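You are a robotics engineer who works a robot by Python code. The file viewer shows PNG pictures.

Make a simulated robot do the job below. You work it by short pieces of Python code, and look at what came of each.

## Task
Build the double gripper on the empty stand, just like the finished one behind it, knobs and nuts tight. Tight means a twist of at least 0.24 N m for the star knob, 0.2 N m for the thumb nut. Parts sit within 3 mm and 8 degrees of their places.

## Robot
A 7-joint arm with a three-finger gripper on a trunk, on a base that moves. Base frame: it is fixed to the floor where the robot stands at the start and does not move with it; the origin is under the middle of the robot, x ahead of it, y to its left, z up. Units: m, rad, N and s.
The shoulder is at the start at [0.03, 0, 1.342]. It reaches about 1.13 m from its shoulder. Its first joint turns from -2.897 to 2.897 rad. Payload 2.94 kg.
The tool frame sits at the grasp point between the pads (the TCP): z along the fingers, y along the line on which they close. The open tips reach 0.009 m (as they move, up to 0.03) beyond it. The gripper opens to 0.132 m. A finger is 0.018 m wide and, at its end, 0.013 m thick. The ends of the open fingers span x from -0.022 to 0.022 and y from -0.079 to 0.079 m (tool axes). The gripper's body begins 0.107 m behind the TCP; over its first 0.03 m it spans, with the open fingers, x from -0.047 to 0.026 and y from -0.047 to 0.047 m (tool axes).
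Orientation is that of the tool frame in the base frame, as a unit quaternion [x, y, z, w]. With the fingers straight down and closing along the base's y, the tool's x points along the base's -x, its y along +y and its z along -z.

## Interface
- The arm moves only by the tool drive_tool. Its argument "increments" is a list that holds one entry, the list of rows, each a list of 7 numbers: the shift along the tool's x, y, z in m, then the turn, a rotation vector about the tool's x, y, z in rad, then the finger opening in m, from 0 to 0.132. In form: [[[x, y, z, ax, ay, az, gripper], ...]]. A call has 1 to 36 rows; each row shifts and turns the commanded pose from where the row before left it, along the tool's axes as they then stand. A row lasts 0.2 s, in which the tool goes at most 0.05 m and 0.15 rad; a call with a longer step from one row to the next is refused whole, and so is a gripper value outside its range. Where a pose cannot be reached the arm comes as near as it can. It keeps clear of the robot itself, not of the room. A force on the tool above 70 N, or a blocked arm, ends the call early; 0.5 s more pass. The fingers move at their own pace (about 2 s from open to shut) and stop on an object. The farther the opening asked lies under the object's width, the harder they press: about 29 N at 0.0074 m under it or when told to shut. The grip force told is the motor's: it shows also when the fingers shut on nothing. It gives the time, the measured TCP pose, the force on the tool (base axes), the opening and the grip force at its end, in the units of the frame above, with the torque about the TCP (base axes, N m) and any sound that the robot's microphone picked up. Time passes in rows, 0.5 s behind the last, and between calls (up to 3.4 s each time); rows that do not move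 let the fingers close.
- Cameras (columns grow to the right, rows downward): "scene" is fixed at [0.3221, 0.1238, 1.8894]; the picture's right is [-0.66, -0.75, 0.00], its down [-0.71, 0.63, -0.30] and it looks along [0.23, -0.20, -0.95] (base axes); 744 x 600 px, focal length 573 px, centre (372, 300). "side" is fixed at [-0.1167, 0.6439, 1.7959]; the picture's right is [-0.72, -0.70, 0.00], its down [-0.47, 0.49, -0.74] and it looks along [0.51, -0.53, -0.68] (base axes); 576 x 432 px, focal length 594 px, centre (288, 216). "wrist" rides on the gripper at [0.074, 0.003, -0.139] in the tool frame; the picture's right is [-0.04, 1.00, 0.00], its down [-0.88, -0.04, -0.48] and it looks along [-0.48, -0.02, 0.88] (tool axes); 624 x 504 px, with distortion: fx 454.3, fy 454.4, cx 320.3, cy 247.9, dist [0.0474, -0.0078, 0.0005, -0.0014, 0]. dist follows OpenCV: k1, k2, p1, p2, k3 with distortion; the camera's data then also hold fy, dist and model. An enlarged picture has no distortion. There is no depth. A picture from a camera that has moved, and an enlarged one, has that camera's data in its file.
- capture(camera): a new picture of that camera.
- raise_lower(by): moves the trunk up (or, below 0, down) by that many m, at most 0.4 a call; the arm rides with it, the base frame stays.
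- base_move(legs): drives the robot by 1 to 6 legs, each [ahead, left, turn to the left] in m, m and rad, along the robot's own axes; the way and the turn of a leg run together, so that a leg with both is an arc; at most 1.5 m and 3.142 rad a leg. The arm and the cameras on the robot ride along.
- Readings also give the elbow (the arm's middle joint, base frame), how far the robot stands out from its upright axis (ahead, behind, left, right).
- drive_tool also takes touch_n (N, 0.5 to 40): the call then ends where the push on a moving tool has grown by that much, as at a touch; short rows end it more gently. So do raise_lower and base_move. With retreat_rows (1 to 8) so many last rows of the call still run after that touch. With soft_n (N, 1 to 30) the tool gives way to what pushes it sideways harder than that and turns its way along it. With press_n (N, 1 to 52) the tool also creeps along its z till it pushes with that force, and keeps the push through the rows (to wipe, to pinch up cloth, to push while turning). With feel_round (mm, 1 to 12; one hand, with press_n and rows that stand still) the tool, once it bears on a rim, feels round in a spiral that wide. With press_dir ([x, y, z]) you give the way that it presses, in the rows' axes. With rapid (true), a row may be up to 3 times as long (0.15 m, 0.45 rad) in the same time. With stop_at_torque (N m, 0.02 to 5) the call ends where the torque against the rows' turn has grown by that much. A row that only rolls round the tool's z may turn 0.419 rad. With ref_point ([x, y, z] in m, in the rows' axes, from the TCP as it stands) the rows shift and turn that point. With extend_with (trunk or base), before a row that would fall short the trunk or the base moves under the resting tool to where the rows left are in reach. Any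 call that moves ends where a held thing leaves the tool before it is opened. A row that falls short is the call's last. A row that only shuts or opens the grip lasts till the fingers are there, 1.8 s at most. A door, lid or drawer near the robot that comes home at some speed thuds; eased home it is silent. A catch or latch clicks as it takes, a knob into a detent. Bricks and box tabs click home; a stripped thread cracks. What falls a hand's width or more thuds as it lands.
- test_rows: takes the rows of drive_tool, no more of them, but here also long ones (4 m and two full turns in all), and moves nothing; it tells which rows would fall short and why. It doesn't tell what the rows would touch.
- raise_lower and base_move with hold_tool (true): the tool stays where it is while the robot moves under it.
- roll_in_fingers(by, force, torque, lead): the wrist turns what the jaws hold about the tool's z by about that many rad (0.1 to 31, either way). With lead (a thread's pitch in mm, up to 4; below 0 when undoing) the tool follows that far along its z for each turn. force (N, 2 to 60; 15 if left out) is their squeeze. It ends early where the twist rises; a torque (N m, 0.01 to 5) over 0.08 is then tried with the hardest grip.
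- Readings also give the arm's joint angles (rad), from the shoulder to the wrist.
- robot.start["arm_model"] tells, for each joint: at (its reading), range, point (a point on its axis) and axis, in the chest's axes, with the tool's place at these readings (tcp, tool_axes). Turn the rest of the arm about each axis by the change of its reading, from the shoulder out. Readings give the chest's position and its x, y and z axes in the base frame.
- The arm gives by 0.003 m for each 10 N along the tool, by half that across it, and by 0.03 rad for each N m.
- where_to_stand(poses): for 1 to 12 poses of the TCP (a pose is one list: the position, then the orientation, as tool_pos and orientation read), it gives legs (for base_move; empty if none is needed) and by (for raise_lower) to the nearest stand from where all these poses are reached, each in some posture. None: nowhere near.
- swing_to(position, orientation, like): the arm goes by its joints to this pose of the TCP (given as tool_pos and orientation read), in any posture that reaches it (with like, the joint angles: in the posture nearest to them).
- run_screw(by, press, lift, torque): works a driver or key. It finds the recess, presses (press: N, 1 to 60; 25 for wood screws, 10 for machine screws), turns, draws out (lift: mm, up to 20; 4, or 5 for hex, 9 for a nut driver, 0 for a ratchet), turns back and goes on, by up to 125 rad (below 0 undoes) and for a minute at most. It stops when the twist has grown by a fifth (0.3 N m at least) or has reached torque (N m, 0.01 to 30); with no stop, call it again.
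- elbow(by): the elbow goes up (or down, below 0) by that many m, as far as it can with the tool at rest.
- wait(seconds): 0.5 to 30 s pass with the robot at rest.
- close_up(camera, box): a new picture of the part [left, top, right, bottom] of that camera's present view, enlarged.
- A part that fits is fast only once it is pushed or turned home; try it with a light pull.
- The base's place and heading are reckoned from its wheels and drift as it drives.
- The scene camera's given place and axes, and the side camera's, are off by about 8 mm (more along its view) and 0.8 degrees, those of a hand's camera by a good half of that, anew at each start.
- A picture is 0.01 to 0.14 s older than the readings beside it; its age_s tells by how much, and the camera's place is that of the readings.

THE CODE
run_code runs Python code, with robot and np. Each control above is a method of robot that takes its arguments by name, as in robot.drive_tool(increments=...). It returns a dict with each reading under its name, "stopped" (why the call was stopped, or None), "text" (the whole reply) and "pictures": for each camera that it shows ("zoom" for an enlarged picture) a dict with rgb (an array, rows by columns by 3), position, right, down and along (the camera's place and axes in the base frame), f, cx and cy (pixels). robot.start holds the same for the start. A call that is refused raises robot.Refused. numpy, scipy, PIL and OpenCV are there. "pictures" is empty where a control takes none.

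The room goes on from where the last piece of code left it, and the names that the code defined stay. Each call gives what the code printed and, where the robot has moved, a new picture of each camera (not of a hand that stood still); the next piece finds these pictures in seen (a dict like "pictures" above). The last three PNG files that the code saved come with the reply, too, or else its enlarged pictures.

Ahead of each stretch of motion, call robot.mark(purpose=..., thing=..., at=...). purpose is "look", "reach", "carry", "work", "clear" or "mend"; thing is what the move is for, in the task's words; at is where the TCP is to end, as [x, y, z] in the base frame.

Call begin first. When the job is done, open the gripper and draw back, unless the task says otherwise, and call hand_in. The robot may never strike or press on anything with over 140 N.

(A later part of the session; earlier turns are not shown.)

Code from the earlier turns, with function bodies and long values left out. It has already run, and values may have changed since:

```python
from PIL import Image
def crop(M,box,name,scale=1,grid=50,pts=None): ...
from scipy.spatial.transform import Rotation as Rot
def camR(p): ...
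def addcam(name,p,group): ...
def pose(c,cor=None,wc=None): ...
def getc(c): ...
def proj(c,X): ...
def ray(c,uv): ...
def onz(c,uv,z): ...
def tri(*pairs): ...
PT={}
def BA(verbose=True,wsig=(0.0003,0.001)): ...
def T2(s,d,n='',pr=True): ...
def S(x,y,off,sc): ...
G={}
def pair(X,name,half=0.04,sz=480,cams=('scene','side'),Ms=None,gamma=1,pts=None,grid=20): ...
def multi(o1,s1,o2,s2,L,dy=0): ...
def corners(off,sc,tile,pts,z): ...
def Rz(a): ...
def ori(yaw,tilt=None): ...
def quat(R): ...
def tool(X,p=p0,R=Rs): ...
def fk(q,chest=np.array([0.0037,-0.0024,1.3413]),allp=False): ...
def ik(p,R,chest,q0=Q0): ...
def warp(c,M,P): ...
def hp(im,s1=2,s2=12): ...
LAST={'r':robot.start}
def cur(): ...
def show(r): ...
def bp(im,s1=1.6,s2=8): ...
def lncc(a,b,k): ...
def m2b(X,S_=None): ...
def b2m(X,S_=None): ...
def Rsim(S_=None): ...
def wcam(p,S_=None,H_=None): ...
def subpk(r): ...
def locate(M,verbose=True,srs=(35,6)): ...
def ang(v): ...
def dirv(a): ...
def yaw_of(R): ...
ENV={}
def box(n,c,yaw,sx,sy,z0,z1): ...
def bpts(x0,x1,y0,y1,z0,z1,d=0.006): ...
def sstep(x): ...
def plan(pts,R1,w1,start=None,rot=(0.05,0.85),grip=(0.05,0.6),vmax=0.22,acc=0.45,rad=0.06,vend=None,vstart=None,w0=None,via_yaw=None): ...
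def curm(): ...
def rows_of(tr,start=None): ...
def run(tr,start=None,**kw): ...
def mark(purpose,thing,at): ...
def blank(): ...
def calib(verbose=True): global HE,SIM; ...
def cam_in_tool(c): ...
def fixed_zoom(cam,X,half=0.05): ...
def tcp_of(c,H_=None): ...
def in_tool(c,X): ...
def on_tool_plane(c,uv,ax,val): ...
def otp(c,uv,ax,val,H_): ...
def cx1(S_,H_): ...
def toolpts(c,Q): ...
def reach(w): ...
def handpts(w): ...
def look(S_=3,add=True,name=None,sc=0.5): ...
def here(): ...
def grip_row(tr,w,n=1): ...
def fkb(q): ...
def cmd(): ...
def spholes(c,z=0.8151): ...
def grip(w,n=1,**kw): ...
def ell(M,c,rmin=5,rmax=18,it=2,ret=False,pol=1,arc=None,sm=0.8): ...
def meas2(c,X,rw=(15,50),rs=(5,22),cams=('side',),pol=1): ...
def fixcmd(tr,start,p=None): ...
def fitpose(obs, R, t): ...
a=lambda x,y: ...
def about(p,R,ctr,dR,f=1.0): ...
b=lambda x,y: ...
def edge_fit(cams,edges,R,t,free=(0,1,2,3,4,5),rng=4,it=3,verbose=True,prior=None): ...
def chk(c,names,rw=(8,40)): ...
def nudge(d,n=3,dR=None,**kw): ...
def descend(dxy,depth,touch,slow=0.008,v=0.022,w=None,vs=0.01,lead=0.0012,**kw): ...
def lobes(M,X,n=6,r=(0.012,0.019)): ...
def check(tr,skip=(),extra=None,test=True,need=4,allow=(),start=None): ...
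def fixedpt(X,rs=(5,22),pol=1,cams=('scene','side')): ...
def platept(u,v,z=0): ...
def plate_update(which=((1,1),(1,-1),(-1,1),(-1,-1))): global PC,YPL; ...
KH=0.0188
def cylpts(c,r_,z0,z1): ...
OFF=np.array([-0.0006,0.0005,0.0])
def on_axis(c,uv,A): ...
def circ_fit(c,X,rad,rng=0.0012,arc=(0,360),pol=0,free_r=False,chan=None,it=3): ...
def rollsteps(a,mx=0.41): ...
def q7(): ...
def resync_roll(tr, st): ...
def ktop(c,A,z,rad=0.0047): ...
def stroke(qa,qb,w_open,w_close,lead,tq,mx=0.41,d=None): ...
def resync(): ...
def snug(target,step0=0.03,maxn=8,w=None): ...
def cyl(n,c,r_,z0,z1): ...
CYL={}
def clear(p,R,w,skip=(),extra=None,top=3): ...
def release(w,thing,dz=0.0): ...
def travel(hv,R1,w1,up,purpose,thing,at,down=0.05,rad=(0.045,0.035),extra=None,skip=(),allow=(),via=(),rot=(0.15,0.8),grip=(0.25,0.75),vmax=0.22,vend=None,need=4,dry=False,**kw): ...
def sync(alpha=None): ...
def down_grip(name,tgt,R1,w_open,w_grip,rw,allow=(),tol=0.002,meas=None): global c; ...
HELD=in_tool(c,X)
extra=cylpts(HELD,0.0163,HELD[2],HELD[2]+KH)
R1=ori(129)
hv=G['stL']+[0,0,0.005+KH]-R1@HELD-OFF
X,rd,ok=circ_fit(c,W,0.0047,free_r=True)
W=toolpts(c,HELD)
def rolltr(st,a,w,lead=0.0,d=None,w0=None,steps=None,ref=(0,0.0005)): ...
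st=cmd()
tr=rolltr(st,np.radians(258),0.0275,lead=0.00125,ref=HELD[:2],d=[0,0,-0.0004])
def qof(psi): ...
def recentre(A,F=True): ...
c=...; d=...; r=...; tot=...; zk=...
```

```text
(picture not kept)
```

```python
for i in range(2):
    r=stroke(qof(129),qof(-129),0.039,0.0283,0.00125,0.16,mx=0.33)
    if r['stopped']: break
c=look(add=False); zk=ktop(c,G['stL'],0.898)
```

```text
t 169.5 p [0.592  0.0029 0.9139] yaw -30.96 zaxis [-0.0036  0.0093 -1.    ] F [0.1, 3.7, -0.8] T [0.14, 0.02, -0.06] w 0.0316 gf 10.5 stop stopped in row 25: the torque grew by the amount asked; the commanded pose is now the measured one
    ["joints allow a turn about the tool's z of: [2.269, -3.491]", 'stopped in row 25: the torque grew by the amount asked; the commanded pose is now the measured one']
   map p [ 0.5906 -0.      0.9155] yaw -30.97 err mm [ 0.1 -2.2  0.6] rot err mrad [   8.8   -7.2 1710.9] q [-0.091, 0.141, 0.703, 1.805, 0.023, 0.49, 0.607] chest z 1.1891
   rolled 2.79
locate n 50 rms px 0.46 dt mm [ 0.09  0.37 -0.02] drot mrad [-1.3 -1.  -0.4] sig [0.07 0.06 0.04 0.17 0.22 0.11]
   cam tcp [0.5902 0.001  0.9152] yaw -30.96 z [-0.0031  0.0094 -1.    ] read-cam mm [ 0.4 -1.   0.3]
   top z 0.8985 side miss [-0.17 -0.23] ok 0.56 r 4.33 tool [-0.0003  0.0006  0.0167]
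at 170 s; pictures: scene, wrist, side, none.png
```

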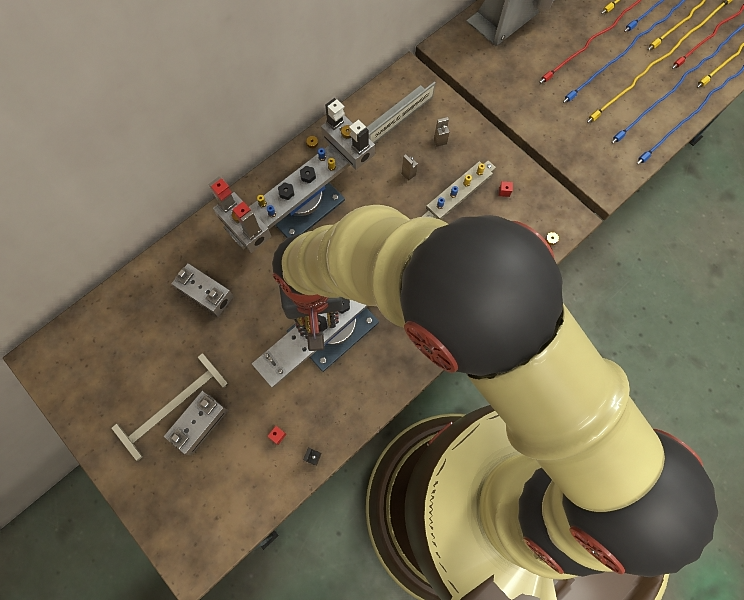

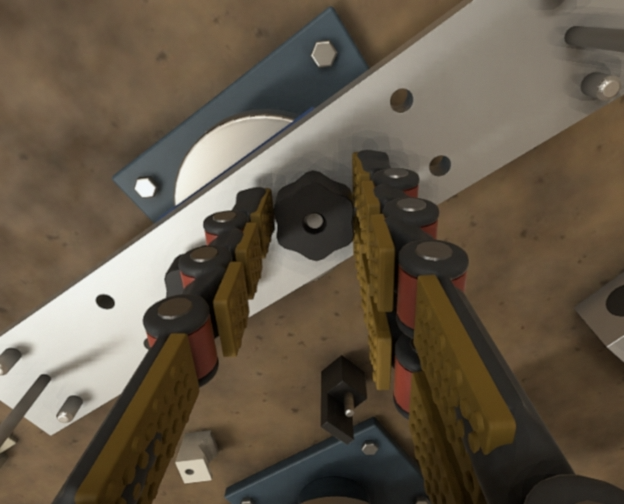

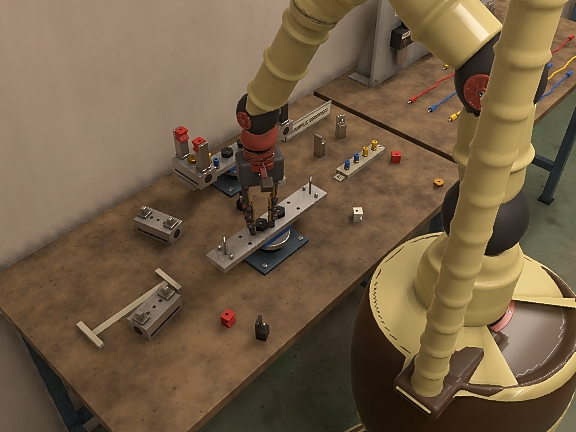

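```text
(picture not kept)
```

```python
resync(); r=grip(0.023); snug(0.36,step0=0.04,maxn=10)
```

```text
t 170.3 p [0.5919 0.003  0.9138] yaw -30.74 zaxis [-0.0023  0.0068 -1.    ] F [1.3, 3.0, 0.1] T [0.04, -0.04, 0.04] w 0.0316 gf 26.5 stop None
    ['mean force: [1.66, 3.1, 0.0]', "joints allow a turn about the tool's z of: [2.269, -3.491]"]
   map p [0.5905 0.0001 0.9154] yaw -30.75 err mm [-0.3 -0.4  0.2] rot err mrad [-2.2 -1.   3.6] q [-0.091, 0.14, 0.703, 1.806, 0.019, 0.487, 0.609] chest z 1.1883
t 170.9 p [0.5919 0.003  0.9138] yaw -32.52 zaxis [-0.0016  0.0088 -1.    ] F [1.2, 3.8, -0.5] T [-0.01, -0.04, 0.21] w 0.0316 gf 27.4 stop None
    ["joints allow a turn about the tool's z of: [2.269, -3.665]"]
   map p [0.5905 0.0001 0.9154] yaw -32.53 err mm [-0.3 -0.4  0.2] rot err mrad [-0.2 -1.7 12.6] q [-0.091, 0.14, 0.703, 1.806, 0.019, 0.487, 0.641] chest z 1.1883
   twist 0.21
t 171.3 p [0.5919 0.003  0.9138] yaw -32.99 zaxis [-0.0002  0.0063 -1.    ] F [1.6, 2.6, 0.2] T [0.07, -0.02, 0.21] w 0.0316 gf 27.0 stop None
    ["joints allow a turn about the tool's z of: [2.269, -3.665]"]
   map p [0.5905 0.0001 0.9154] yaw -33.00 err mm [-0.3 -0.4  0.2] rot err mrad [-2.7 -3.1 16.3] q [-0.091, 0.14, 0.703, 1.806, 0.019, 0.487, 0.651] chest z 1.1883
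   twist 0.21
t 171.8 p [0.5919 0.0031 0.9138] yaw -33.83 zaxis [-0.0021  0.0069 -1.    ] F [1.1, 2.8, 0.1] T [0.04, -0.01, 0.23] w 0.0316 gf 27.5 stop None
    ["joints allow a turn about the tool's z of: [2.269, -3.665]"]
   map p [0.5905 0.0002 0.9154] yaw -33.83 err mm [-0.3 -0.3  0.2] rot err mrad [-2.1 -1.2 13.8] q [-0.093, 0.14, 0.703, 1.806, 0.017, 0.487, 0.663] chest z 1.1883
   twist 0.23
t 172.3 p [0.5919 0.0031 0.9138] yaw -34.44 zaxis [-0.002   0.0069 -1.    ] F [1.9, 3.7, 0.5] T [0.03, 0.01, 0.24] w 0.0316 gf 27.1 stop None
    ["joints allow a turn about the tool's z of: [2.269, -3.665]"]
   map p [0.5905 0.0002 0.9154] yaw -34.45 err mm [-0.3 -0.3  0.2] rot err mrad [-2.1 -1.3 15. ] q [-0.093, 0.14, 0.703, 1.806, 0.017, 0.487, 0.674] chest z 1.1883
   twist 0.24
t 172.8 p [0.5919 0.0031 0.9138] yaw -35.28 zaxis [-0.0001  0.0063 -1.    ] F [1.0, 2.8, 0.0] T [-0.01, -0.03, 0.24] w 0.0316 gf 27.5 stop None
    ["joints allow a turn about the tool's z of: [2.269, -3.665]"]
   map p [0.5905 0.0002 0.9154] yaw -35.28 err mm [-0.3 -0.3  0.2] rot err mrad [-2.7 -3.2 12.5] q [-0.093, 0.14, 0.703, 1.806, 0.017, 0.487, 0.688] chest z 1.1883
   twist 0.24
t 173.3 p [0.5919 0.0031 0.9138] yaw -35.64 zaxis [-0.0014  0.0088 -1.    ] F [1.7, 2.9, -0.7] T [0.01, -0.05, 0.27] w 0.0316 gf 27.2 stop None
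    ["joints allow a turn about the tool's z of: [2.269, -3.665]"]
   map p [0.5905 0.0002 0.9154] yaw -35.65 err mm [-0.3 -0.3  0.2] rot err mrad [-0.1 -2.  18.1] q [-0.093, 0.14, 0.703, 1.806, 0.017, 0.487, 0.696] chest z 1.1883
   twist 0.27
t 173.8 p [0.5919 0.0031 0.9138] yaw -36.47 zaxis [-0.0013  0.0088 -1.    ] F [1.7, 3.2, -0.2] T [0.02, -0.06, 0.26] w 0.0316 gf 27.4 stop None
    ["joints allow a turn about the tool's z of: [2.269, -3.665]"]
   map p [0.5905 0.0002 0.9154] yaw -36.48 err mm [-0.3 -0.3  0.2] rot err mrad [-0.1 -2.1 15.6] q [-0.093, 0.14, 0.703, 1.806, 0.017, 0.487, 0.71] chest z 1.1883
   twist 0.26
t 174.3 p [0.5919 0.0031 0.9138] yaw -37.20 zaxis [ 0.0019  0.0057 -1.    ] F [1.4, 3.0, -0.5] T [0.03, 0.06, 0.23] w 0.0316 gf 27.2 stop None
    ["joints allow a turn about the tool's z of: [2.269, -3.665]"]
   map p [0.5905 0.0002 0.9154] yaw -37.20 err mm [-0.3 -0.3  0.2] rot err mrad [-3.3 -5.2 14.9] q [-0.093, 0.14, 0.703, 1.808, 0.017, 0.487, 0.726] chest z 1.1883
   twist 0.23
t 175.0 p [0.5918 0.0032 0.9138] yaw -37.70 zaxis [ 0.      0.0063 -1.    ] F [2.0, 3.6, -0.1] T [0.03, -0.04, 0.32] w 0.0316 gf 27.3 stop None
    ["joints allow a turn about the tool's z of: [2.269, -3.665]"]
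   map p [0.5904 0.0003 0.9154] yaw -37.71 err mm [-0.4 -0.2  0.2] rot err mrad [-2.7 -3.4 18.1] q [-0.093, 0.14, 0.703, 1.808, 0.017, 0.487, 0.735] chest z 1.1883
   twist 0.32
t 175.5 p [0.5918 0.0032 0.9138] yaw -38.54 zaxis [ 0.0001  0.0063 -1.    ] F [1.1, 0.7, -0.3] T [-0.02, -0.08, 0.25] w 0.0316 gf 26.9 stop None
    ["joints allow a turn about the tool's z of: [2.094, -3.665]"]
   map p [0.5904 0.0003 0.9154] yaw -38.54 err mm [-0.4 -0.2  0.2] rot err mrad [-2.7 -3.4 15.5] q [-0.093, 0.14, 0.703, 1.806, 0.016, 0.487, 0.749] chest z 1.1883
   twist 0.25
at 176 s; pictures: scene, wrist, side
```

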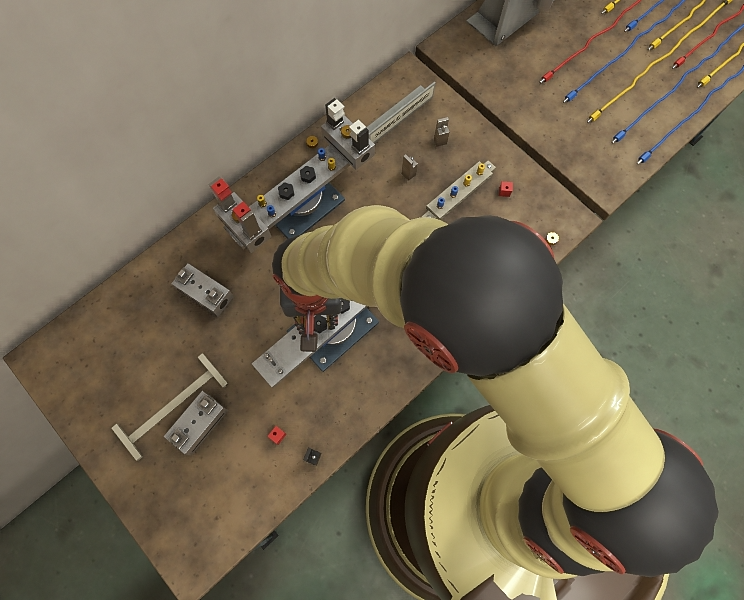

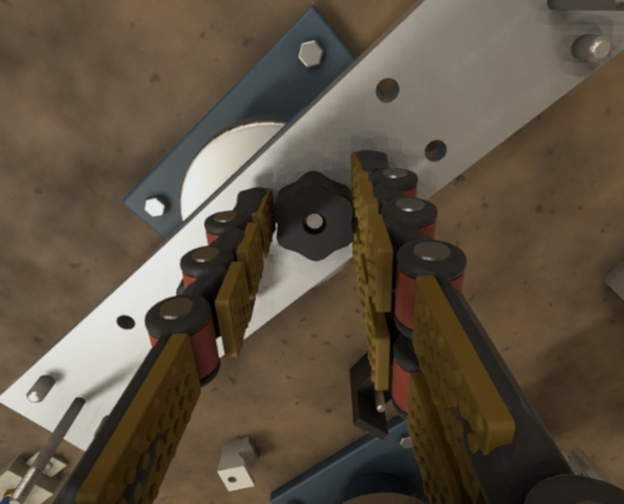

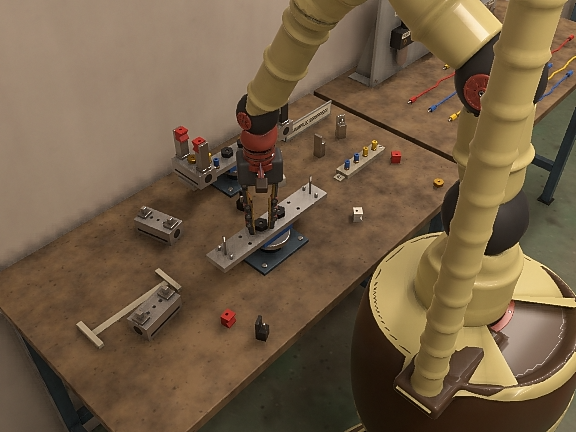

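```python
st=cmd(); tr=rolltr(st,0.2,0.023,steps=[0.04,0.06,0.06,0.04]); tr+=[tr[-1]]*2
r=run(tr,start=st); print(r['text'].split('\n')[3:6])
```

```text
t 176.8 p [0.59   0.0043 0.9133] yaw -49.80 zaxis [-0.0039  0.0106 -0.9999] F [-0.2, 7.6, 0.0] T [0.17, 0.04, 0.37] w 0.0316 gf 26.4 stop None
    ['mean force: [-0.5, 7.02, -0.28]', "joints allow a turn about the tool's z of: [1.92, -3.84]"]
   map p [0.5886 0.0014 0.9149] yaw -49.81 err mm [-2.1  0.9 -0.3] rot err mrad [ 1.7  0.5 19. ] q [-0.089, 0.141, 0.702, 1.806, 0.03, 0.49, 0.93] chest z 1.1889
['wrist_force: [-0.2, 7.6, 0.0]', 'mean force: [-0.5, 7.02, -0.28]', 'wrist_torque: [0.17, 0.04, 0.37]']
at 177 s; pictures: scene, wrist, side
```

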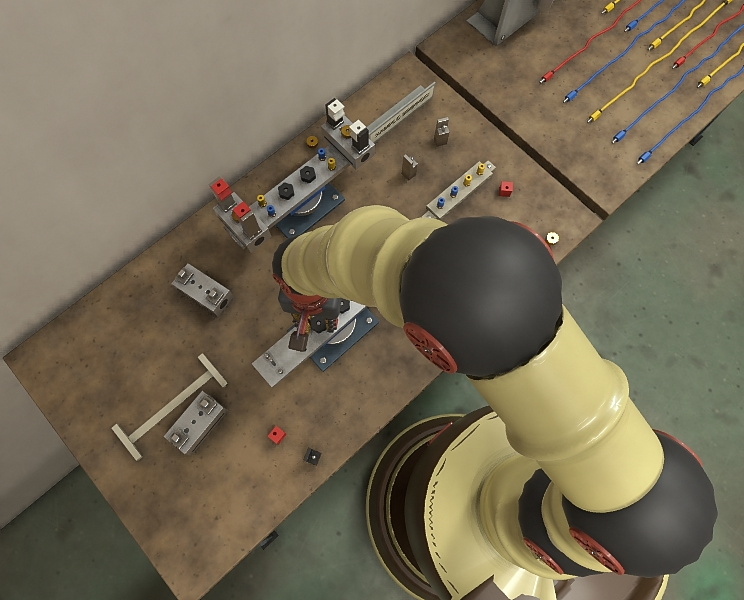

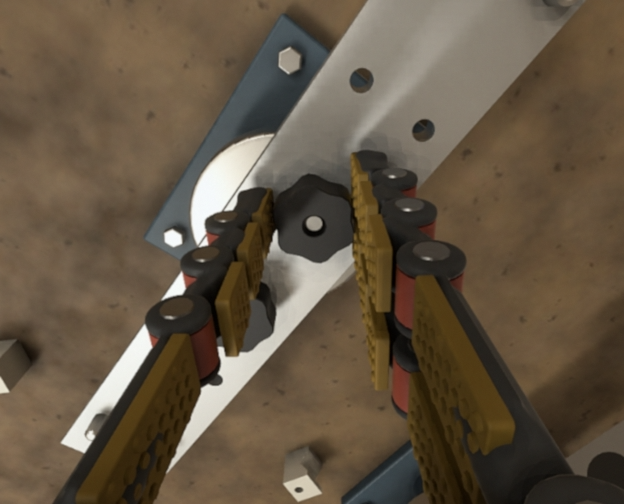

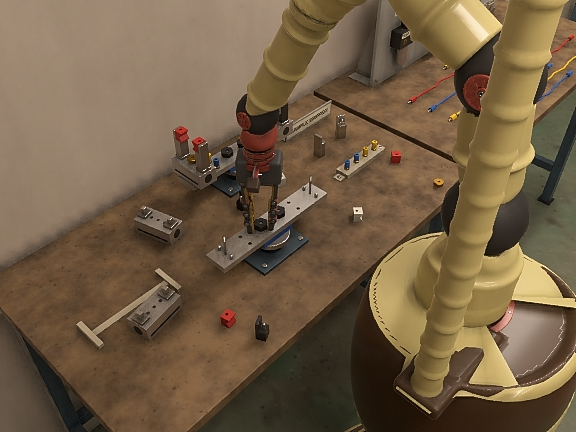

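```python
ENV.pop('studL'); CYL['knobL']=(G['stL'],0.0163,0.879,0.898)
r=release(0.040,'star knob')
c=look(add=False); sync(1.0); plate_ok=True
FZ=0.8389-0.018+0.0285
tgt=np.array([*PT['b2'][:2],FZ]); hv=tgt+[0,0,0.03]-OFF
r=travel(hv,ori(1.3),0.022,0.995,'reach','blue fitting',tgt,down=0.10,rad=(0.045,0.07),skip=('knobL',),allow=('knobR',))
c=look(); X=chk(c,['b2'],(8,30))[0]; print((here()[0]-cmd()[0])*1000); assert np.linalg.norm(X-PT['b2'])<0.001
plate_update(((1,1),(1,-1)))
HELD=down_grip('b2',tgt-ori(1.3)@[0,0.0006,0],ori(1.3),0.021,0.004,(8,32))
```

```text
t 178.6 p [0.5897 0.0046 0.9134] yaw -49.95 zaxis [-0.0048  0.0133 -0.9999] F [0.1, 0.7, 0.1] T [-0.04, 0.01, -0.03] w 0.0404 gf 0.0 stop None
    ['mean force: [-0.37, 0.18, -0.41]', "joints allow a turn about the tool's z of: [1.92, -3.84]"]
   map p [0.5883 0.0017 0.915 ] yaw -49.96 err mm [-2.4  1.2 -0.2] rot err mrad [ 4.3  1.5 16.3] q [-0.094, 0.141, 0.702, 1.806, 0.026, 0.492, 0.939] chest z 1.1892
locate n 70 rms px 0.37 dt mm [ 1.43  0.01 -0.71] drot mrad [-0.9 -0.8 -0.1] sig [0.06 0.03 0.03 0.09 0.17 0.07]
   cam tcp [0.5896 0.0025 0.9154] yaw -49.82 z [-0.005   0.0112 -0.9999] read-cam mm [-1.4 -0.8 -0.4]
   sync [-0.4  1.5  0.2] [ 1.9  1.7 18.7]
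rows 16 clear [(11.9, 'b2', 15), (14.0, 'b1', 15), (14.4, 'plate', 0), (19.1, 'knobR', 0), (23.9, 'plate_sR', 7)]
t 182.9 p [ 0.6416 -0.3646  0.8799] yaw 0.57 zaxis [ 0.004 -0.002 -1.   ] F [0.4, -0.5, -0.9] T [0.01, 0.01, 0.02] w 0.0231 gf 0.0 stop None
    ["joints allow a turn about the tool's z of: [3.491, -2.443]"]
   map p [ 0.6401 -0.3671  0.8814] yaw 0.57 err mm [-4.4 -2.1  2. ] rot err mrad [ -1.6  -4.1 -12.8] q [0.564, 0.48, 0.592, 1.429, 0.002, 0.63, -0.578] chest z 1.1895
locate n 43 rms px 0.43 dt mm [-0.04  0.46  0.09] drot mrad [-0.5  0.4  0.8] sig [0.08 0.06 0.05 0.24 0.35 0.1 ]
   cam tcp [ 0.6419 -0.3667  0.8816] yaw 0.70 z [ 0.0043 -0.0023 -1.    ] read-cam mm [-1.9 -0.4 -0.2]
   b2 [-0.05  0.08] tool [-0.0017  0.0023  0.0427] ok 0.78 a 23.4
[-2.5286 -1.6842  2.1778]
   fixed [0.6043 0.0515 0.879 ] ok [1. 1.] res 0.05
   fixed [0.5744 0.0509 0.879 ] ok [1. 1.] res 0.02
plate [ 0.5912 -0.0266  0.879 ] 91.31766895605352 res 2.130481262185846e-05
   sync [-1.9 -2.2  2.2] [ -2.3  -4.3 -10.5]
rows 5 clear [(2.8, 'b1', 4), (3.9, 'b2', 1), (6.2, 'rack', 4)]
t 184.2 p [ 0.6442 -0.3635  0.8484] yaw 1.49 zaxis [ 0.002  0.    -1.   ] F [0.4, 0.0, -0.5] T [0.02, 0.05, 0.03] w 0.0215 gf 0.1 stop None
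    ["joints allow a turn about the tool's z of: [3.491, -2.269]"]
   map p [ 0.6427 -0.3659  0.8499] yaw 1.48 err mm [-1.8 -0.4  0.5] rot err mrad [ 0.4 -2.1  3.2] q [0.56, 0.532, 0.607, 1.405, 0.002, 0.592, -0.593] chest z 1.1895
locate n 39 rms px 0.58 dt mm [ 0.64 -0.    0.25] drot mrad [ 0.6 -0.2 -0.5] sig [0.07 0.08 0.05 0.35 0.34 0.15]
   cam tcp [ 0.643  -0.3646  0.8503] yaw 1.69 z [ 0.0003  0.001  -1.    ] read-cam mm [-0.3 -1.4 -0.4]
   b2 [-0.06  0.07] tool [-0.0008  0.0001  0.0114] ok 0.78 a 27.1
t 185.4 p [ 0.6444 -0.3637  0.8482] yaw 1.49 zaxis [ 0.  0. -1.] F [-0.4, -0.7, -0.9] T [0.01, 0.02, 0.02] w 0.0121 gf 20.3 stop None
    ['mean force: [-0.18, 0.13, 0.06]', "joints allow a turn about the tool's z of: [3.491, -2.269]"]
   map p [ 0.6429 -0.3661  0.8497] yaw 1.48 err mm [-1.6 -0.6  0.3] rot err mrad [ 0.4 -0.1  3.2] q [0.56, 0.534, 0.606, 1.403, 0.003, 0.593, -0.593] chest z 1.1895
locate n 39 rms px 0.69 dt mm [ 0.86 -0.29  0.09] drot mrad [ 0.1 -1.2 -0.6] sig [0.08 0.09 0.06 0.35 0.43 0.17]
   cam tcp [ 0.6436 -0.3652  0.85  ] yaw 1.69 z [ 0.0002  0.0016 -1.    ] read-cam mm [-0.7 -1.  -0.3]
   b2 [-0.24  0.04] tool [-0.0001  0.0007  0.0111] ok 0.65 a 27.2
at 185 s; pictures: scene, wrist, side, none.png
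```

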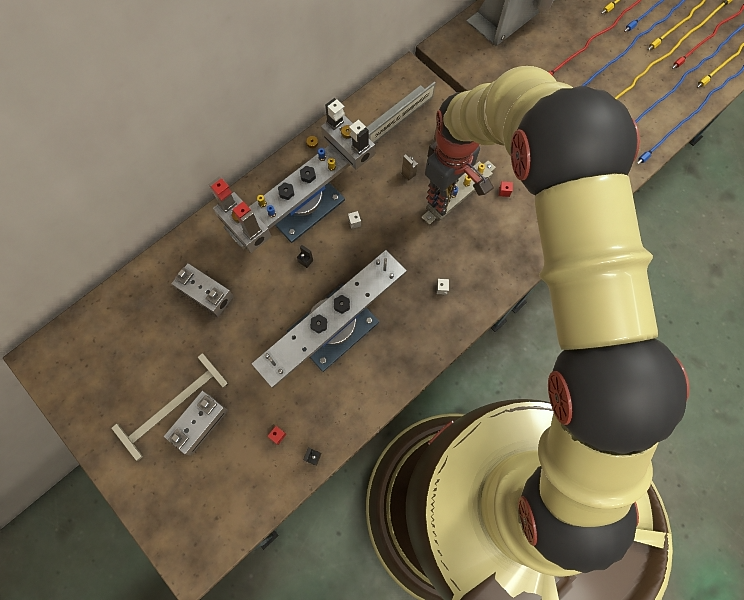

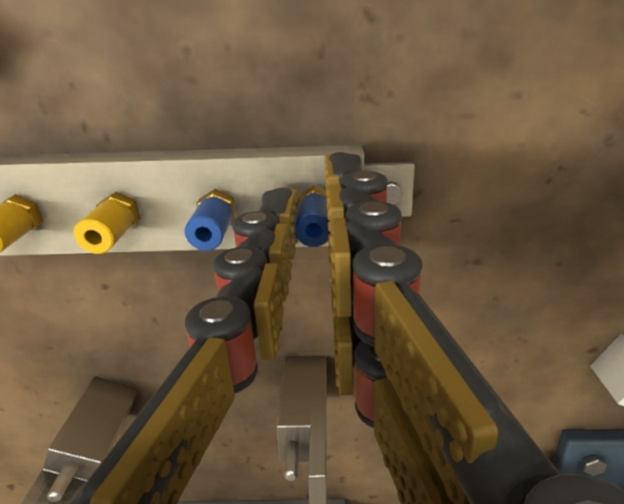

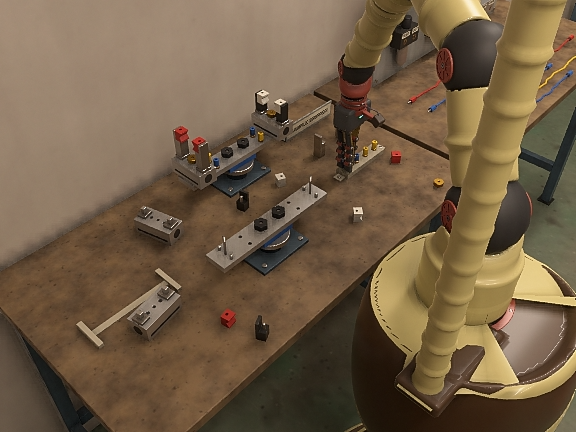

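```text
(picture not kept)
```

```python
CYL.pop('b2')
HOLE={'Lf':platept(0.0778,-0.015),'Lb':platept(0.0778,0.015),'Rf':platept(-0.0778,-0.015),'Rb':platept(-0.0778,0.015)}
def carry_fit(h,thing,hz=0.045,up=0.985):
    global c,W
    extra=np.vstack([cylpts(HELD,0.0077,HELD[2],HELD[2]+0.025),cylpts(HELD,0.004,HELD[2],HELD[2]+0.039)])
    R1=ori(1.3); hv=HOLE[h]+[0,0,hz]-R1@HELD-OFF
    r=travel(hv,R1,LAST['wcmd'],up,'carry',thing,hv-[0,0,0.02],down=0.05,rad=(0.075,0.03),extra=extra,allow=('rack','table','b1','y1','y2'),vend=(0.012,0.035),vstart=(0.016,0.04))
    c=look(); W=toolpts(c,HELD); print('   top vs hole',((W-HOLE[h])*1000).round(2),'act-cmd',((here()[0]-cmd()[0])*1000).round(1))
    X,rd,ok=circ_fit(c,W,0.003,rng=0.0008,free_r=True); print('   seen',((X-HOLE[h])*1000).round(2),rd,ok); return X
X=carry_fit('Lf','blue fitting')
zs=fixed_zoom('side',W-[0,0,0.03]); zc=fixed_zoom('scene',W-[0,0,0.03])
Q=[W-[0,0,z] for z in(0.025,0.03,0.035,0.039)]+[HOLE['Lf']]
Image.fromarray(np.hstack([crop(zs,[188,116,388,316],None,3,50,pts=proj(zs,Q)),crop(zc,[272,200,472,400],None,3,50,pts=proj(zc,Q)),crop(c,[800,450,1100,750],None,2,50,pts=proj(c,Q))])).save('s1.png')
```

```text
rows 19 clear [(-5.9, 'rack', 0), (5.9, 'table', 0), (6.0, 'plate', 18), (9.2, 'plate_sR', 9), (13.7, 'b1', 0)]
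t 190.4 p [0.5743 0.0519 0.9333] yaw 1.49 zaxis [ 0.  0. -1.] F [0.3, -0.3, -0.8] T [0.01, 0.02, -0.03] w 0.0121 gf 20.0 stop None
    ["joints allow a turn about the tool's z of: [2.793, -3.142]"]
   map p [0.5729 0.0489 0.9348] yaw 1.48 err mm [-2.  -0.7 -0.2] rot err mrad [ 0.4 -0.1  3.2] q [-0.209, 0.093, 0.695, 1.836, 0.0, 0.515, 0.178] chest z 1.1896
locate n 66 rms px 0.35 dt mm [ 0.91  0.46 -0.34] drot mrad [ 1.  -1.4  0.3] sig [0.04 0.04 0.04 0.13 0.14 0.06]
   cam tcp [0.5739 0.0504 0.9338] yaw 1.69 z [-0.0003 -0.0006 -1.    ] read-cam mm [-1.  -1.5  1.1]
   top vs hole [-0.43  0.31 43.7 ] act-cmd [-1.   0.8 -1.3]
   seen [-0.37  0.26 43.7 ] 0.003009791684560592 0.7666666666666667
at 190 s; pictures: scene, wrist, side, none.png, s1.png
```

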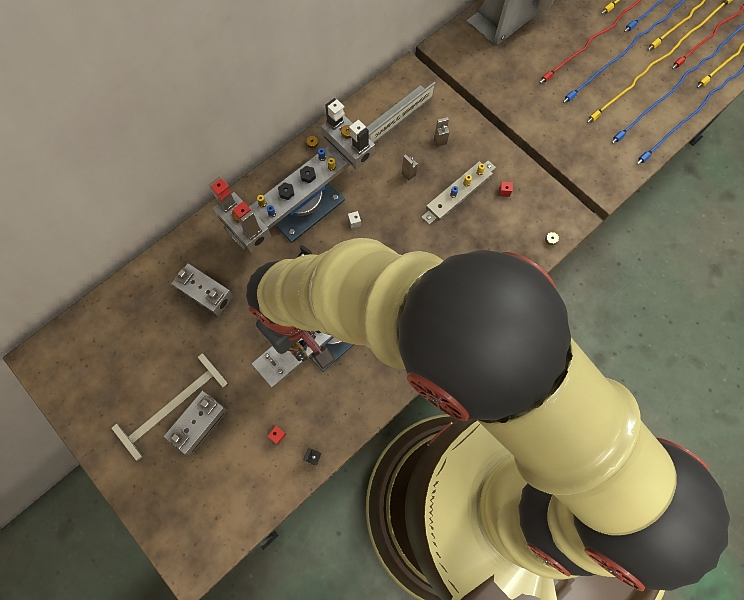

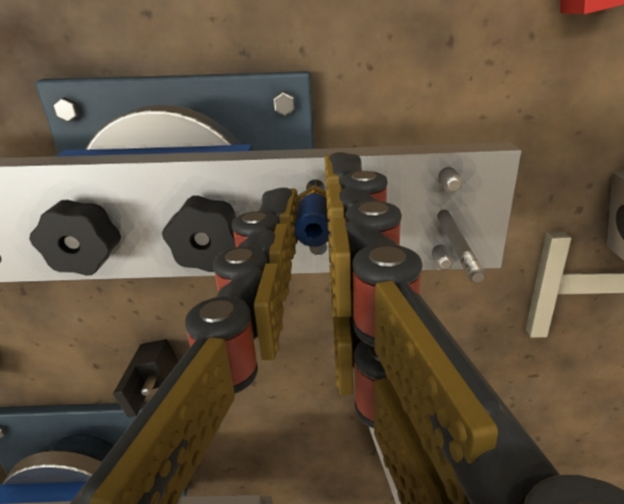

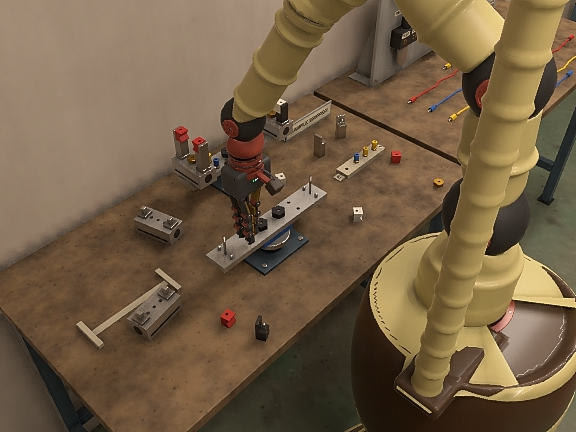

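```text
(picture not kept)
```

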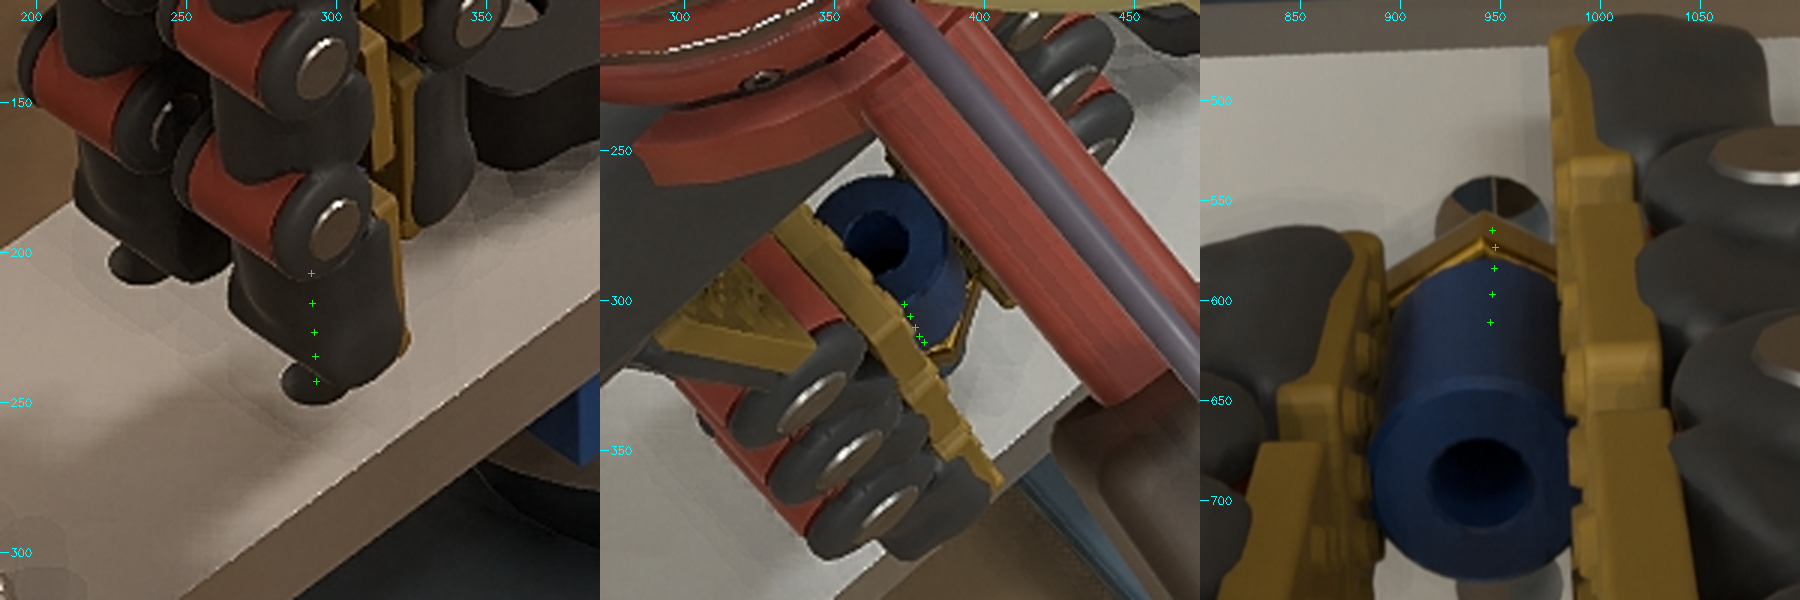

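```python
sync()
def fitstate(h):
    global c,W
    c=look(add=False); W=toolpts(c,HELD)
    X,rd,ok=circ_fit(c,W,0.003,rng=0.0008,free_r=True); Y=on_axis(c,proj(c,X),HOLE[h])
    print('   rigid: xy',((W-HOLE[h])*1000).round(2)[:2],'above seat %.2f'%((W[2]-HOLE[h][2]-0.025)*1000),'| on axis: above seat %.2f'%((Y[2]-HOLE[h][2]-0.025)*1000),'miss',((Y-HOLE[h])[:2]*1000).round(2),'ok %.2f'%ok)
    return W[2]-HOLE[h][2]-0.025,Y[2]-HOLE[h][2]-0.025
r=descend([0.0002,-0.0002],0.021,5,v=0.015,lead=0.002)
fitstate('Lf')
if r['stopped']: fixcmd(*LAST['tr'])
```

```text
sync [-0.4  0.3 -1.3] [-0.6  0.3  6.8]
t 193.0 p [0.5748 0.0531 0.9142] yaw 1.60 zaxis [ 0.002  0.    -1.   ] F [2.1, 2.5, -0.4] T [0.02, 0.01, 0.0] w 0.0121 gf 20.0 stop stopped in row 10: the force on the tool changed by as much as was asked; the commanded pose now lies on the row's line, as far along as the tool got
    ["joints allow a turn about the tool's z of: [2.793, -3.142]", 'heard: snap', "stopped in row 10: the force on the tool changed by as much as was asked; the commanded pose now lies on the row's line, as far along as the tool got"]
   map p [0.5734 0.0501 0.9158] yaw 1.60 err mm [-1.5  0.6  2.3] rot err mrad [ 0.6 -2.2  2.8] q [-0.208, 0.119, 0.714, 1.826, 0.0, 0.476, 0.176] chest z 1.189
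locate n 62 rms px 0.41 dt mm [-0.12  1.14 -0.26] drot mrad [-1.2  0.1 -0.8] sig [0.04 0.05 0.04 0.16 0.17 0.07]
   cam tcp [0.5743 0.0501 0.9159] yaw 1.70 z [ 0.002  -0.0007 -1.    ] read-cam mm [-0.9 -0.  -0.1]
   rigid: xy [-0.02  0.01] above seat 0.78 | on axis: above seat 0.89 miss [0.   0.01] ok 0.89
   cmd now [0.5749 0.0496 0.9159]
at 193 s; pictures: scene, wrist, side, none.png
```

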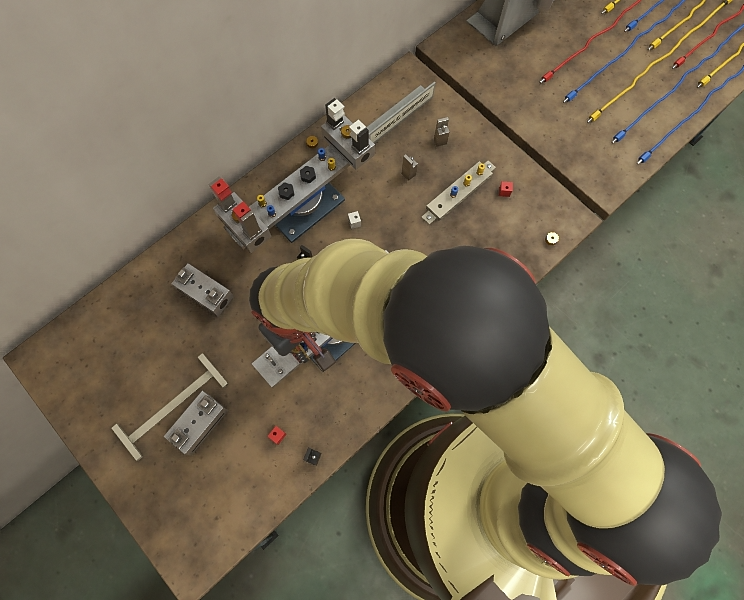

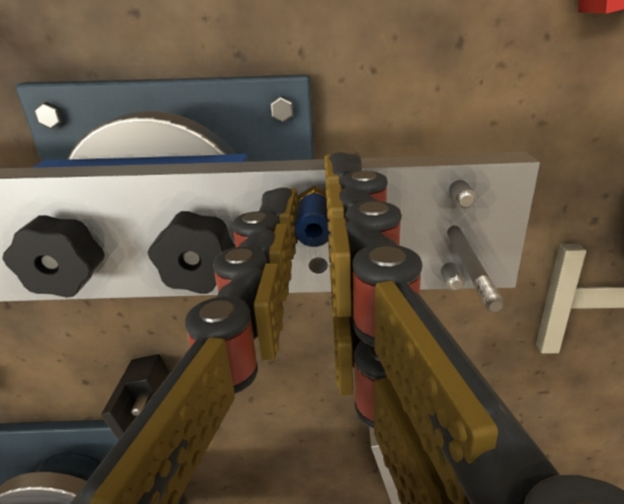

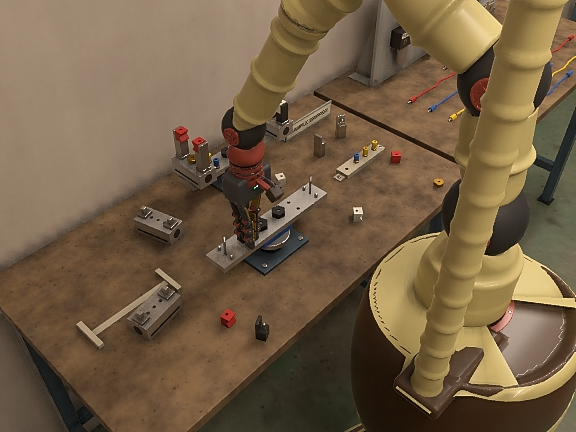

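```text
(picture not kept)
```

```python
def press_pull(dn=0.003,up=0.0018,state=None):
    st=cmd(); w=LAST['wcmd']; f=lambda z:(st[0]+[0,0,z],st[1],w)
    r=run([f(-dn*0.5),f(-dn),f(-dn),f(-dn)],start=st); a=state() if state else None
    r=run([f(-dn*0.4),f(up*0.4),f(up),f(up),f(up)],start=cmd()); b=state() if state else None
    return a,b
press_pull(state=lambda:fitstate('Lf'))
```

```text
t 193.8 p [0.5747 0.0531 0.9142] yaw 1.49 zaxis [ 0.004  -0.0019 -1.    ] F [0.9, -0.6, 7.1] T [-0.04, 0.06, 0.01] w 0.0121 gf 20.0 stop None
    ['mean force: [2.28, 0.18, 4.98]', "joints allow a turn about the tool's z of: [2.793, -3.142]"]
   map p [0.5733 0.0501 0.9158] yaw 1.48 err mm [-1.6  0.6  2.9] rot err mrad [-1.4 -4.2  0.8] q [-0.209, 0.12, 0.714, 1.824, -0.003, 0.475, 0.18] chest z 1.189
locate n 58 rms px 0.41 dt mm [ 0.8   1.41 -0.17] drot mrad [-0.9  0.1  0.8] sig [0.04 0.05 0.05 0.16 0.17 0.07]
   cam tcp [0.5743 0.0501 0.9159] yaw 1.70 z [ 0.0037 -0.0011 -1.    ] read-cam mm [-1.  -0.  -0.1]
   rigid: xy [-0.03 -0.  ] above seat 0.80 | on axis: above seat 0.93 miss [-0.   -0.02] ok 0.86
t 194.9 p [0.5751 0.0527 0.9169] yaw 1.60 zaxis [ 0.006  -0.0019 -1.    ] F [2.1, -1.4, -0.3] T [0.0, -0.06, 0.01] w 0.0121 gf 19.8 stop None
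    ['mean force: [2.3, 0.1, -0.44]', "joints allow a turn about the tool's z of: [2.793, -3.142]", 'heard: pop']
   map p [0.5737 0.0497 0.9185] yaw 1.60 err mm [-1.2  0.2  0.8] rot err mrad [-1.4 -6.2  2.8] q [-0.209, 0.112, 0.714, 1.831, -0.003, 0.476, 0.182] chest z 1.1887
locate n 62 rms px 0.38 dt mm [-0.7  -0.41 -0.77] drot mrad [-1.4 -0.1  0.1] sig [0.04 0.05 0.05 0.14 0.17 0.07]
   cam tcp [0.5736 0.0502 0.9185] yaw 1.68 z [ 0.0069 -0.0008 -1.    ] read-cam mm [ 0.1 -0.5 -0. ]
   rigid: xy [-0.65  0.11] above seat 3.44 | on axis: above seat 2.29 miss [0.   0.04] ok 0.80
at 195 s; pictures: scene, wrist, side, none.png
```

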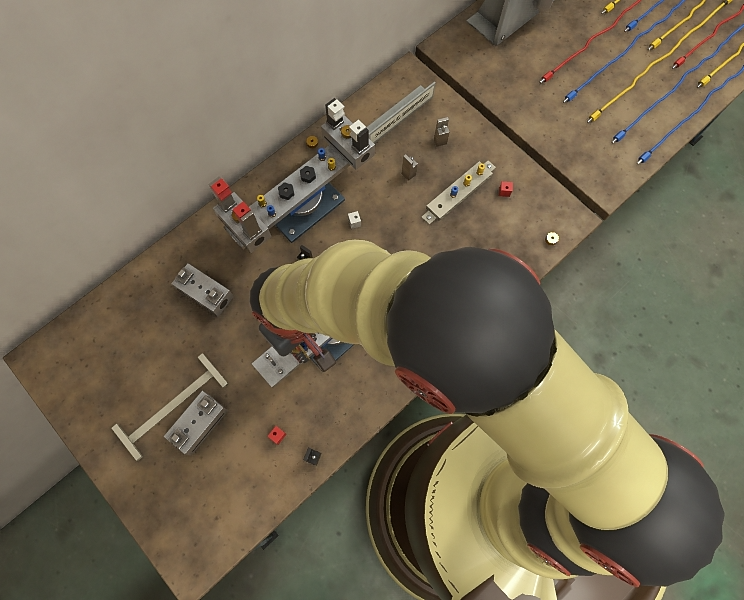

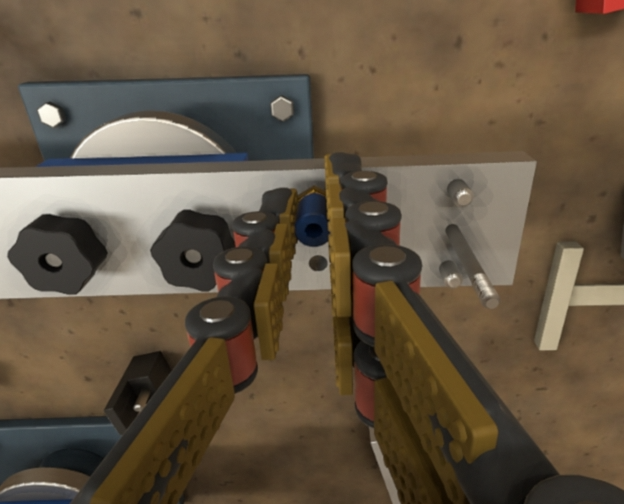

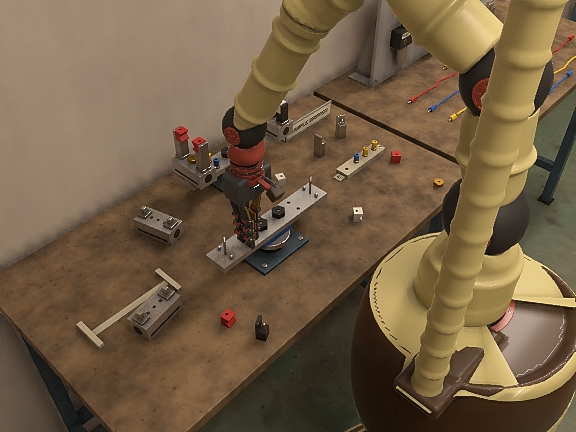

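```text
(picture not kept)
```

```python
mark('mend','blue fitting',cmd()[0]-[0,0,0.003])
st=cmd(); w=LAST['wcmd']; f=lambda z:(st[0]+np.array([0.0005,0,0])+[0,0,z],st[1],w)
zs_=[0.002,0.006,0.010,0.012,0.012,0.010,0.007,0.004,0.001,-0.001,-0.003,-0.005,-0.0065,-0.0075,-0.0075,-0.0075,-0.0075]
r=run([f(z) for z in zs_],start=st); fitstate('Lf')
```

```text
t 198.4 p [0.5768 0.0527 0.914 ] yaw 1.60 zaxis [ 0.006  -0.0019 -1.    ] F [0.2, -1.6, 12.3] T [0.0, -0.02, 0.0] w 0.0116 gf 19.9 stop None
    ['mean force: [0.28, -0.7, 12.2]', "joints allow a turn about the tool's z of: [2.793, -3.142]", 'heard: snap']
   map p [0.5754 0.0497 0.9156] yaw 1.60 err mm [-0.   0.2  5.4] rot err mrad [-1.4 -6.2  2.8] q [-0.209, 0.122, 0.714, 1.822, -0.003, 0.476, 0.182] chest z 1.1887
locate n 59 rms px 0.41 dt mm [ 0.39 -0.7  -0.27] drot mrad [-1.1 -1.2  0.4] sig [0.04 0.05 0.05 0.16 0.18 0.07]
   cam tcp [0.5743 0.0502 0.9158] yaw 1.70 z [ 0.0045 -0.0015 -1.    ] read-cam mm [ 1.1 -0.5 -0.3]
   rigid: xy [-0.02  0.04] above seat 0.75 | on axis: above seat 0.88 miss [0.   0.03] ok 0.82
at 198 s; pictures: scene, wrist, side, none.png
```

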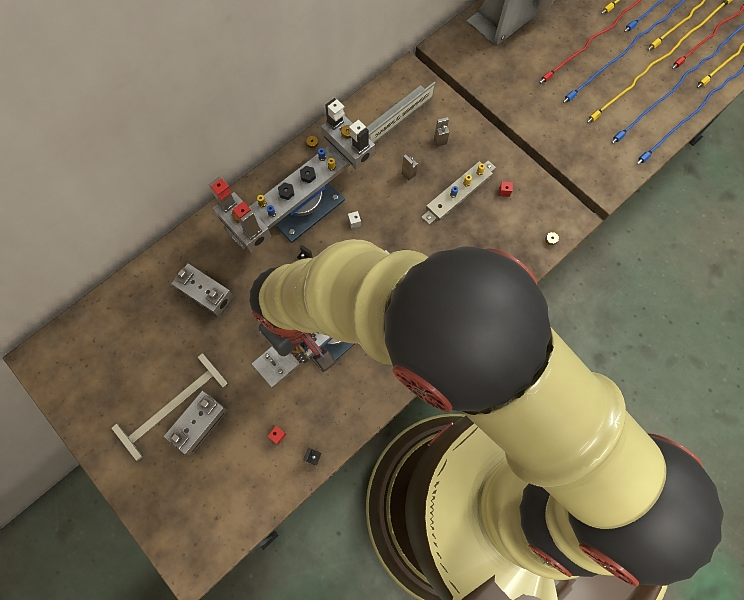

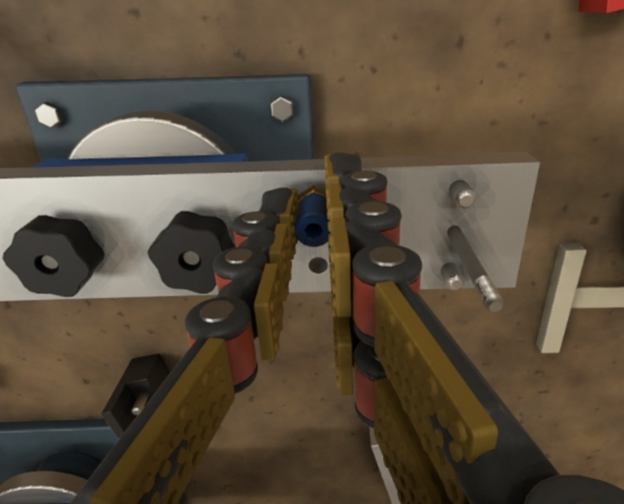

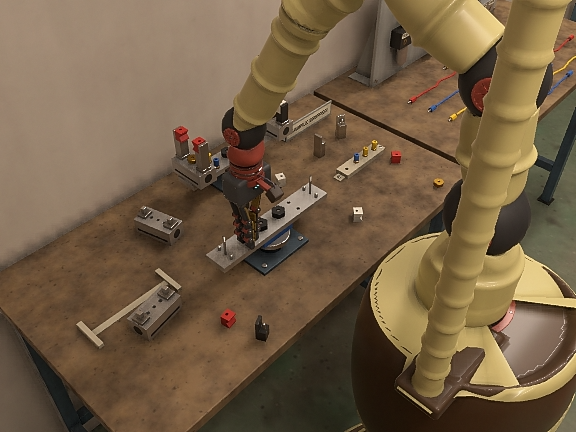

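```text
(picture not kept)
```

```python
def meanF(r):
    for l in r['text'].split('\n'):
        if l.startswith('mean force'): return np.array(eval(l.split(':')[1]))
    return np.array(r['wrist_force'])
def zmove(dz,n=2,hold=4):
    st=cmd(); w=LAST['wcmd']
    return run([(st[0]+[0,0,dz*(i+1)/n],st[1],w) for i in range(n)]+[(st[0]+[0,0,dz],st[1],w)]*hold,start=st)
def pull_test(Fnow,target=-2.0,wgt=0.0,k=0.00042):
    F=Fnow
    for i in range(4):
        dz=(F-(target-wgt))*k*(0.93 if i==0 else 0.9); r=zmove(dz,n=3 if i==0 else 1); F=meanF(r)[2]; print('   pull step %.2f mm -> %.2f N'%(dz*1000,F))
        if 'pop' in r['text']: return False
        if F<target-wgt+0.7: return True
    return None
print(pull_test(12.2)); fitstate('Lf')
```

```text
t 199.9 p [0.5768 0.0527 0.914 ] yaw 1.60 zaxis [ 0.004  -0.0019 -1.    ] F [-0.3, 0.6, -0.7] T [0.01, 0.04, 0.05] w 0.0116 gf 19.4 stop None
    ['mean force: [-0.59, 0.12, -0.78]', "joints allow a turn about the tool's z of: [2.793, -3.142]"]
   map p [0.5754 0.0497 0.9156] yaw 1.60 err mm [-0.   0.2 -0.1] rot err mrad [-1.4 -4.2  2.8] q [-0.209, 0.12, 0.714, 1.824, -0.002, 0.478, 0.18] chest z 1.189
   pull step 5.55 mm -> -0.78 N
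t 201.0 p [0.5768 0.0526 0.914 ] yaw 1.60 zaxis [ 0.004   0.0001 -1.    ] F [1.3, 2.8, -4.9] T [0.02, 0.04, -0.02] w 0.0116 gf 20.4 stop None
    ['mean force: [1.13, 1.67, -4.68]', "joints allow a turn about the tool's z of: [2.793, -3.142]"]
   map p [0.5754 0.0496 0.9156] yaw 1.60 err mm [-0.   0.1 -0.6] rot err mrad [ 0.6 -4.2  2.8] q [-0.208, 0.119, 0.714, 1.826, 0.0, 0.476, 0.176] chest z 1.189
   pull step 0.46 mm -> -4.68 N
True
locate n 57 rms px 0.44 dt mm [-0.42 -0.49 -1.34] drot mrad [ 0.2 -0.4  0.2] sig [0.05 0.06 0.05 0.18 0.19 0.08]
   cam tcp [0.5743 0.0501 0.9158] yaw 1.69 z [ 0.0017 -0.0006 -1.    ] read-cam mm [ 1.  -0.5 -0.3]
   rigid: xy [ 0.03 -0.04] above seat 0.77 | on axis: above seat 0.91 miss [-0.   -0.03] ok 0.87
at 201 s; pictures: scene, wrist, side, none.png
```

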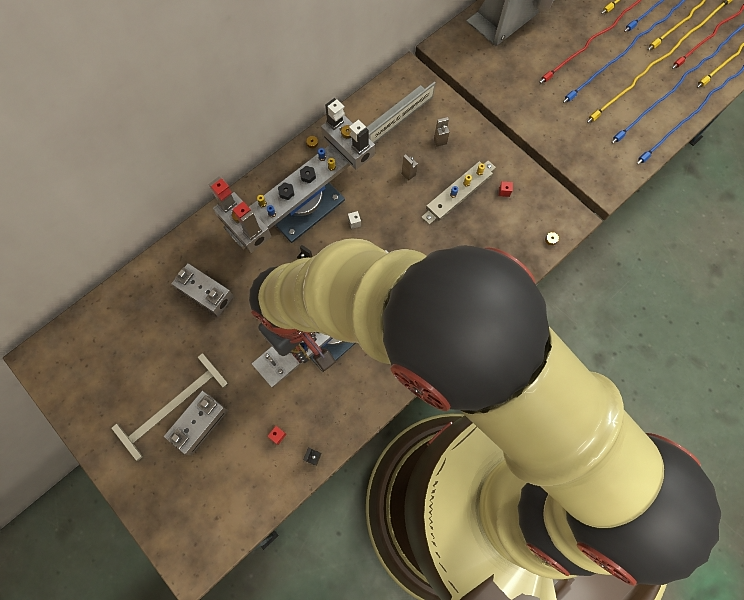

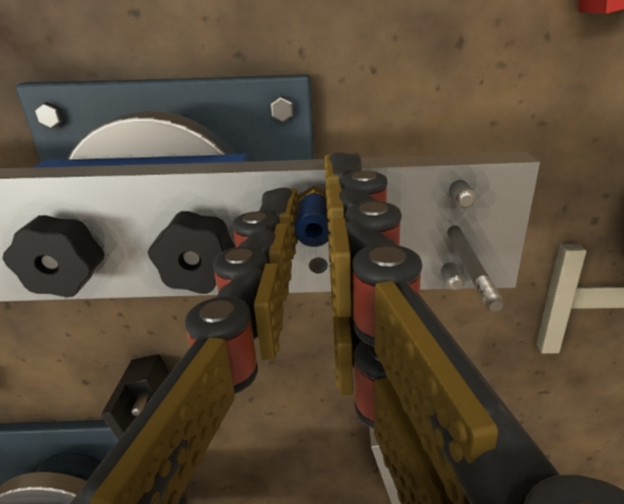

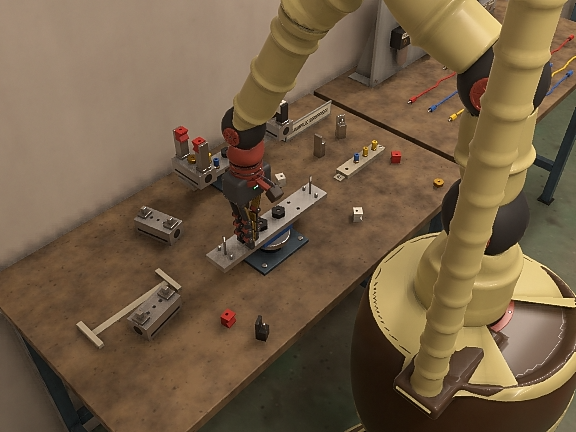

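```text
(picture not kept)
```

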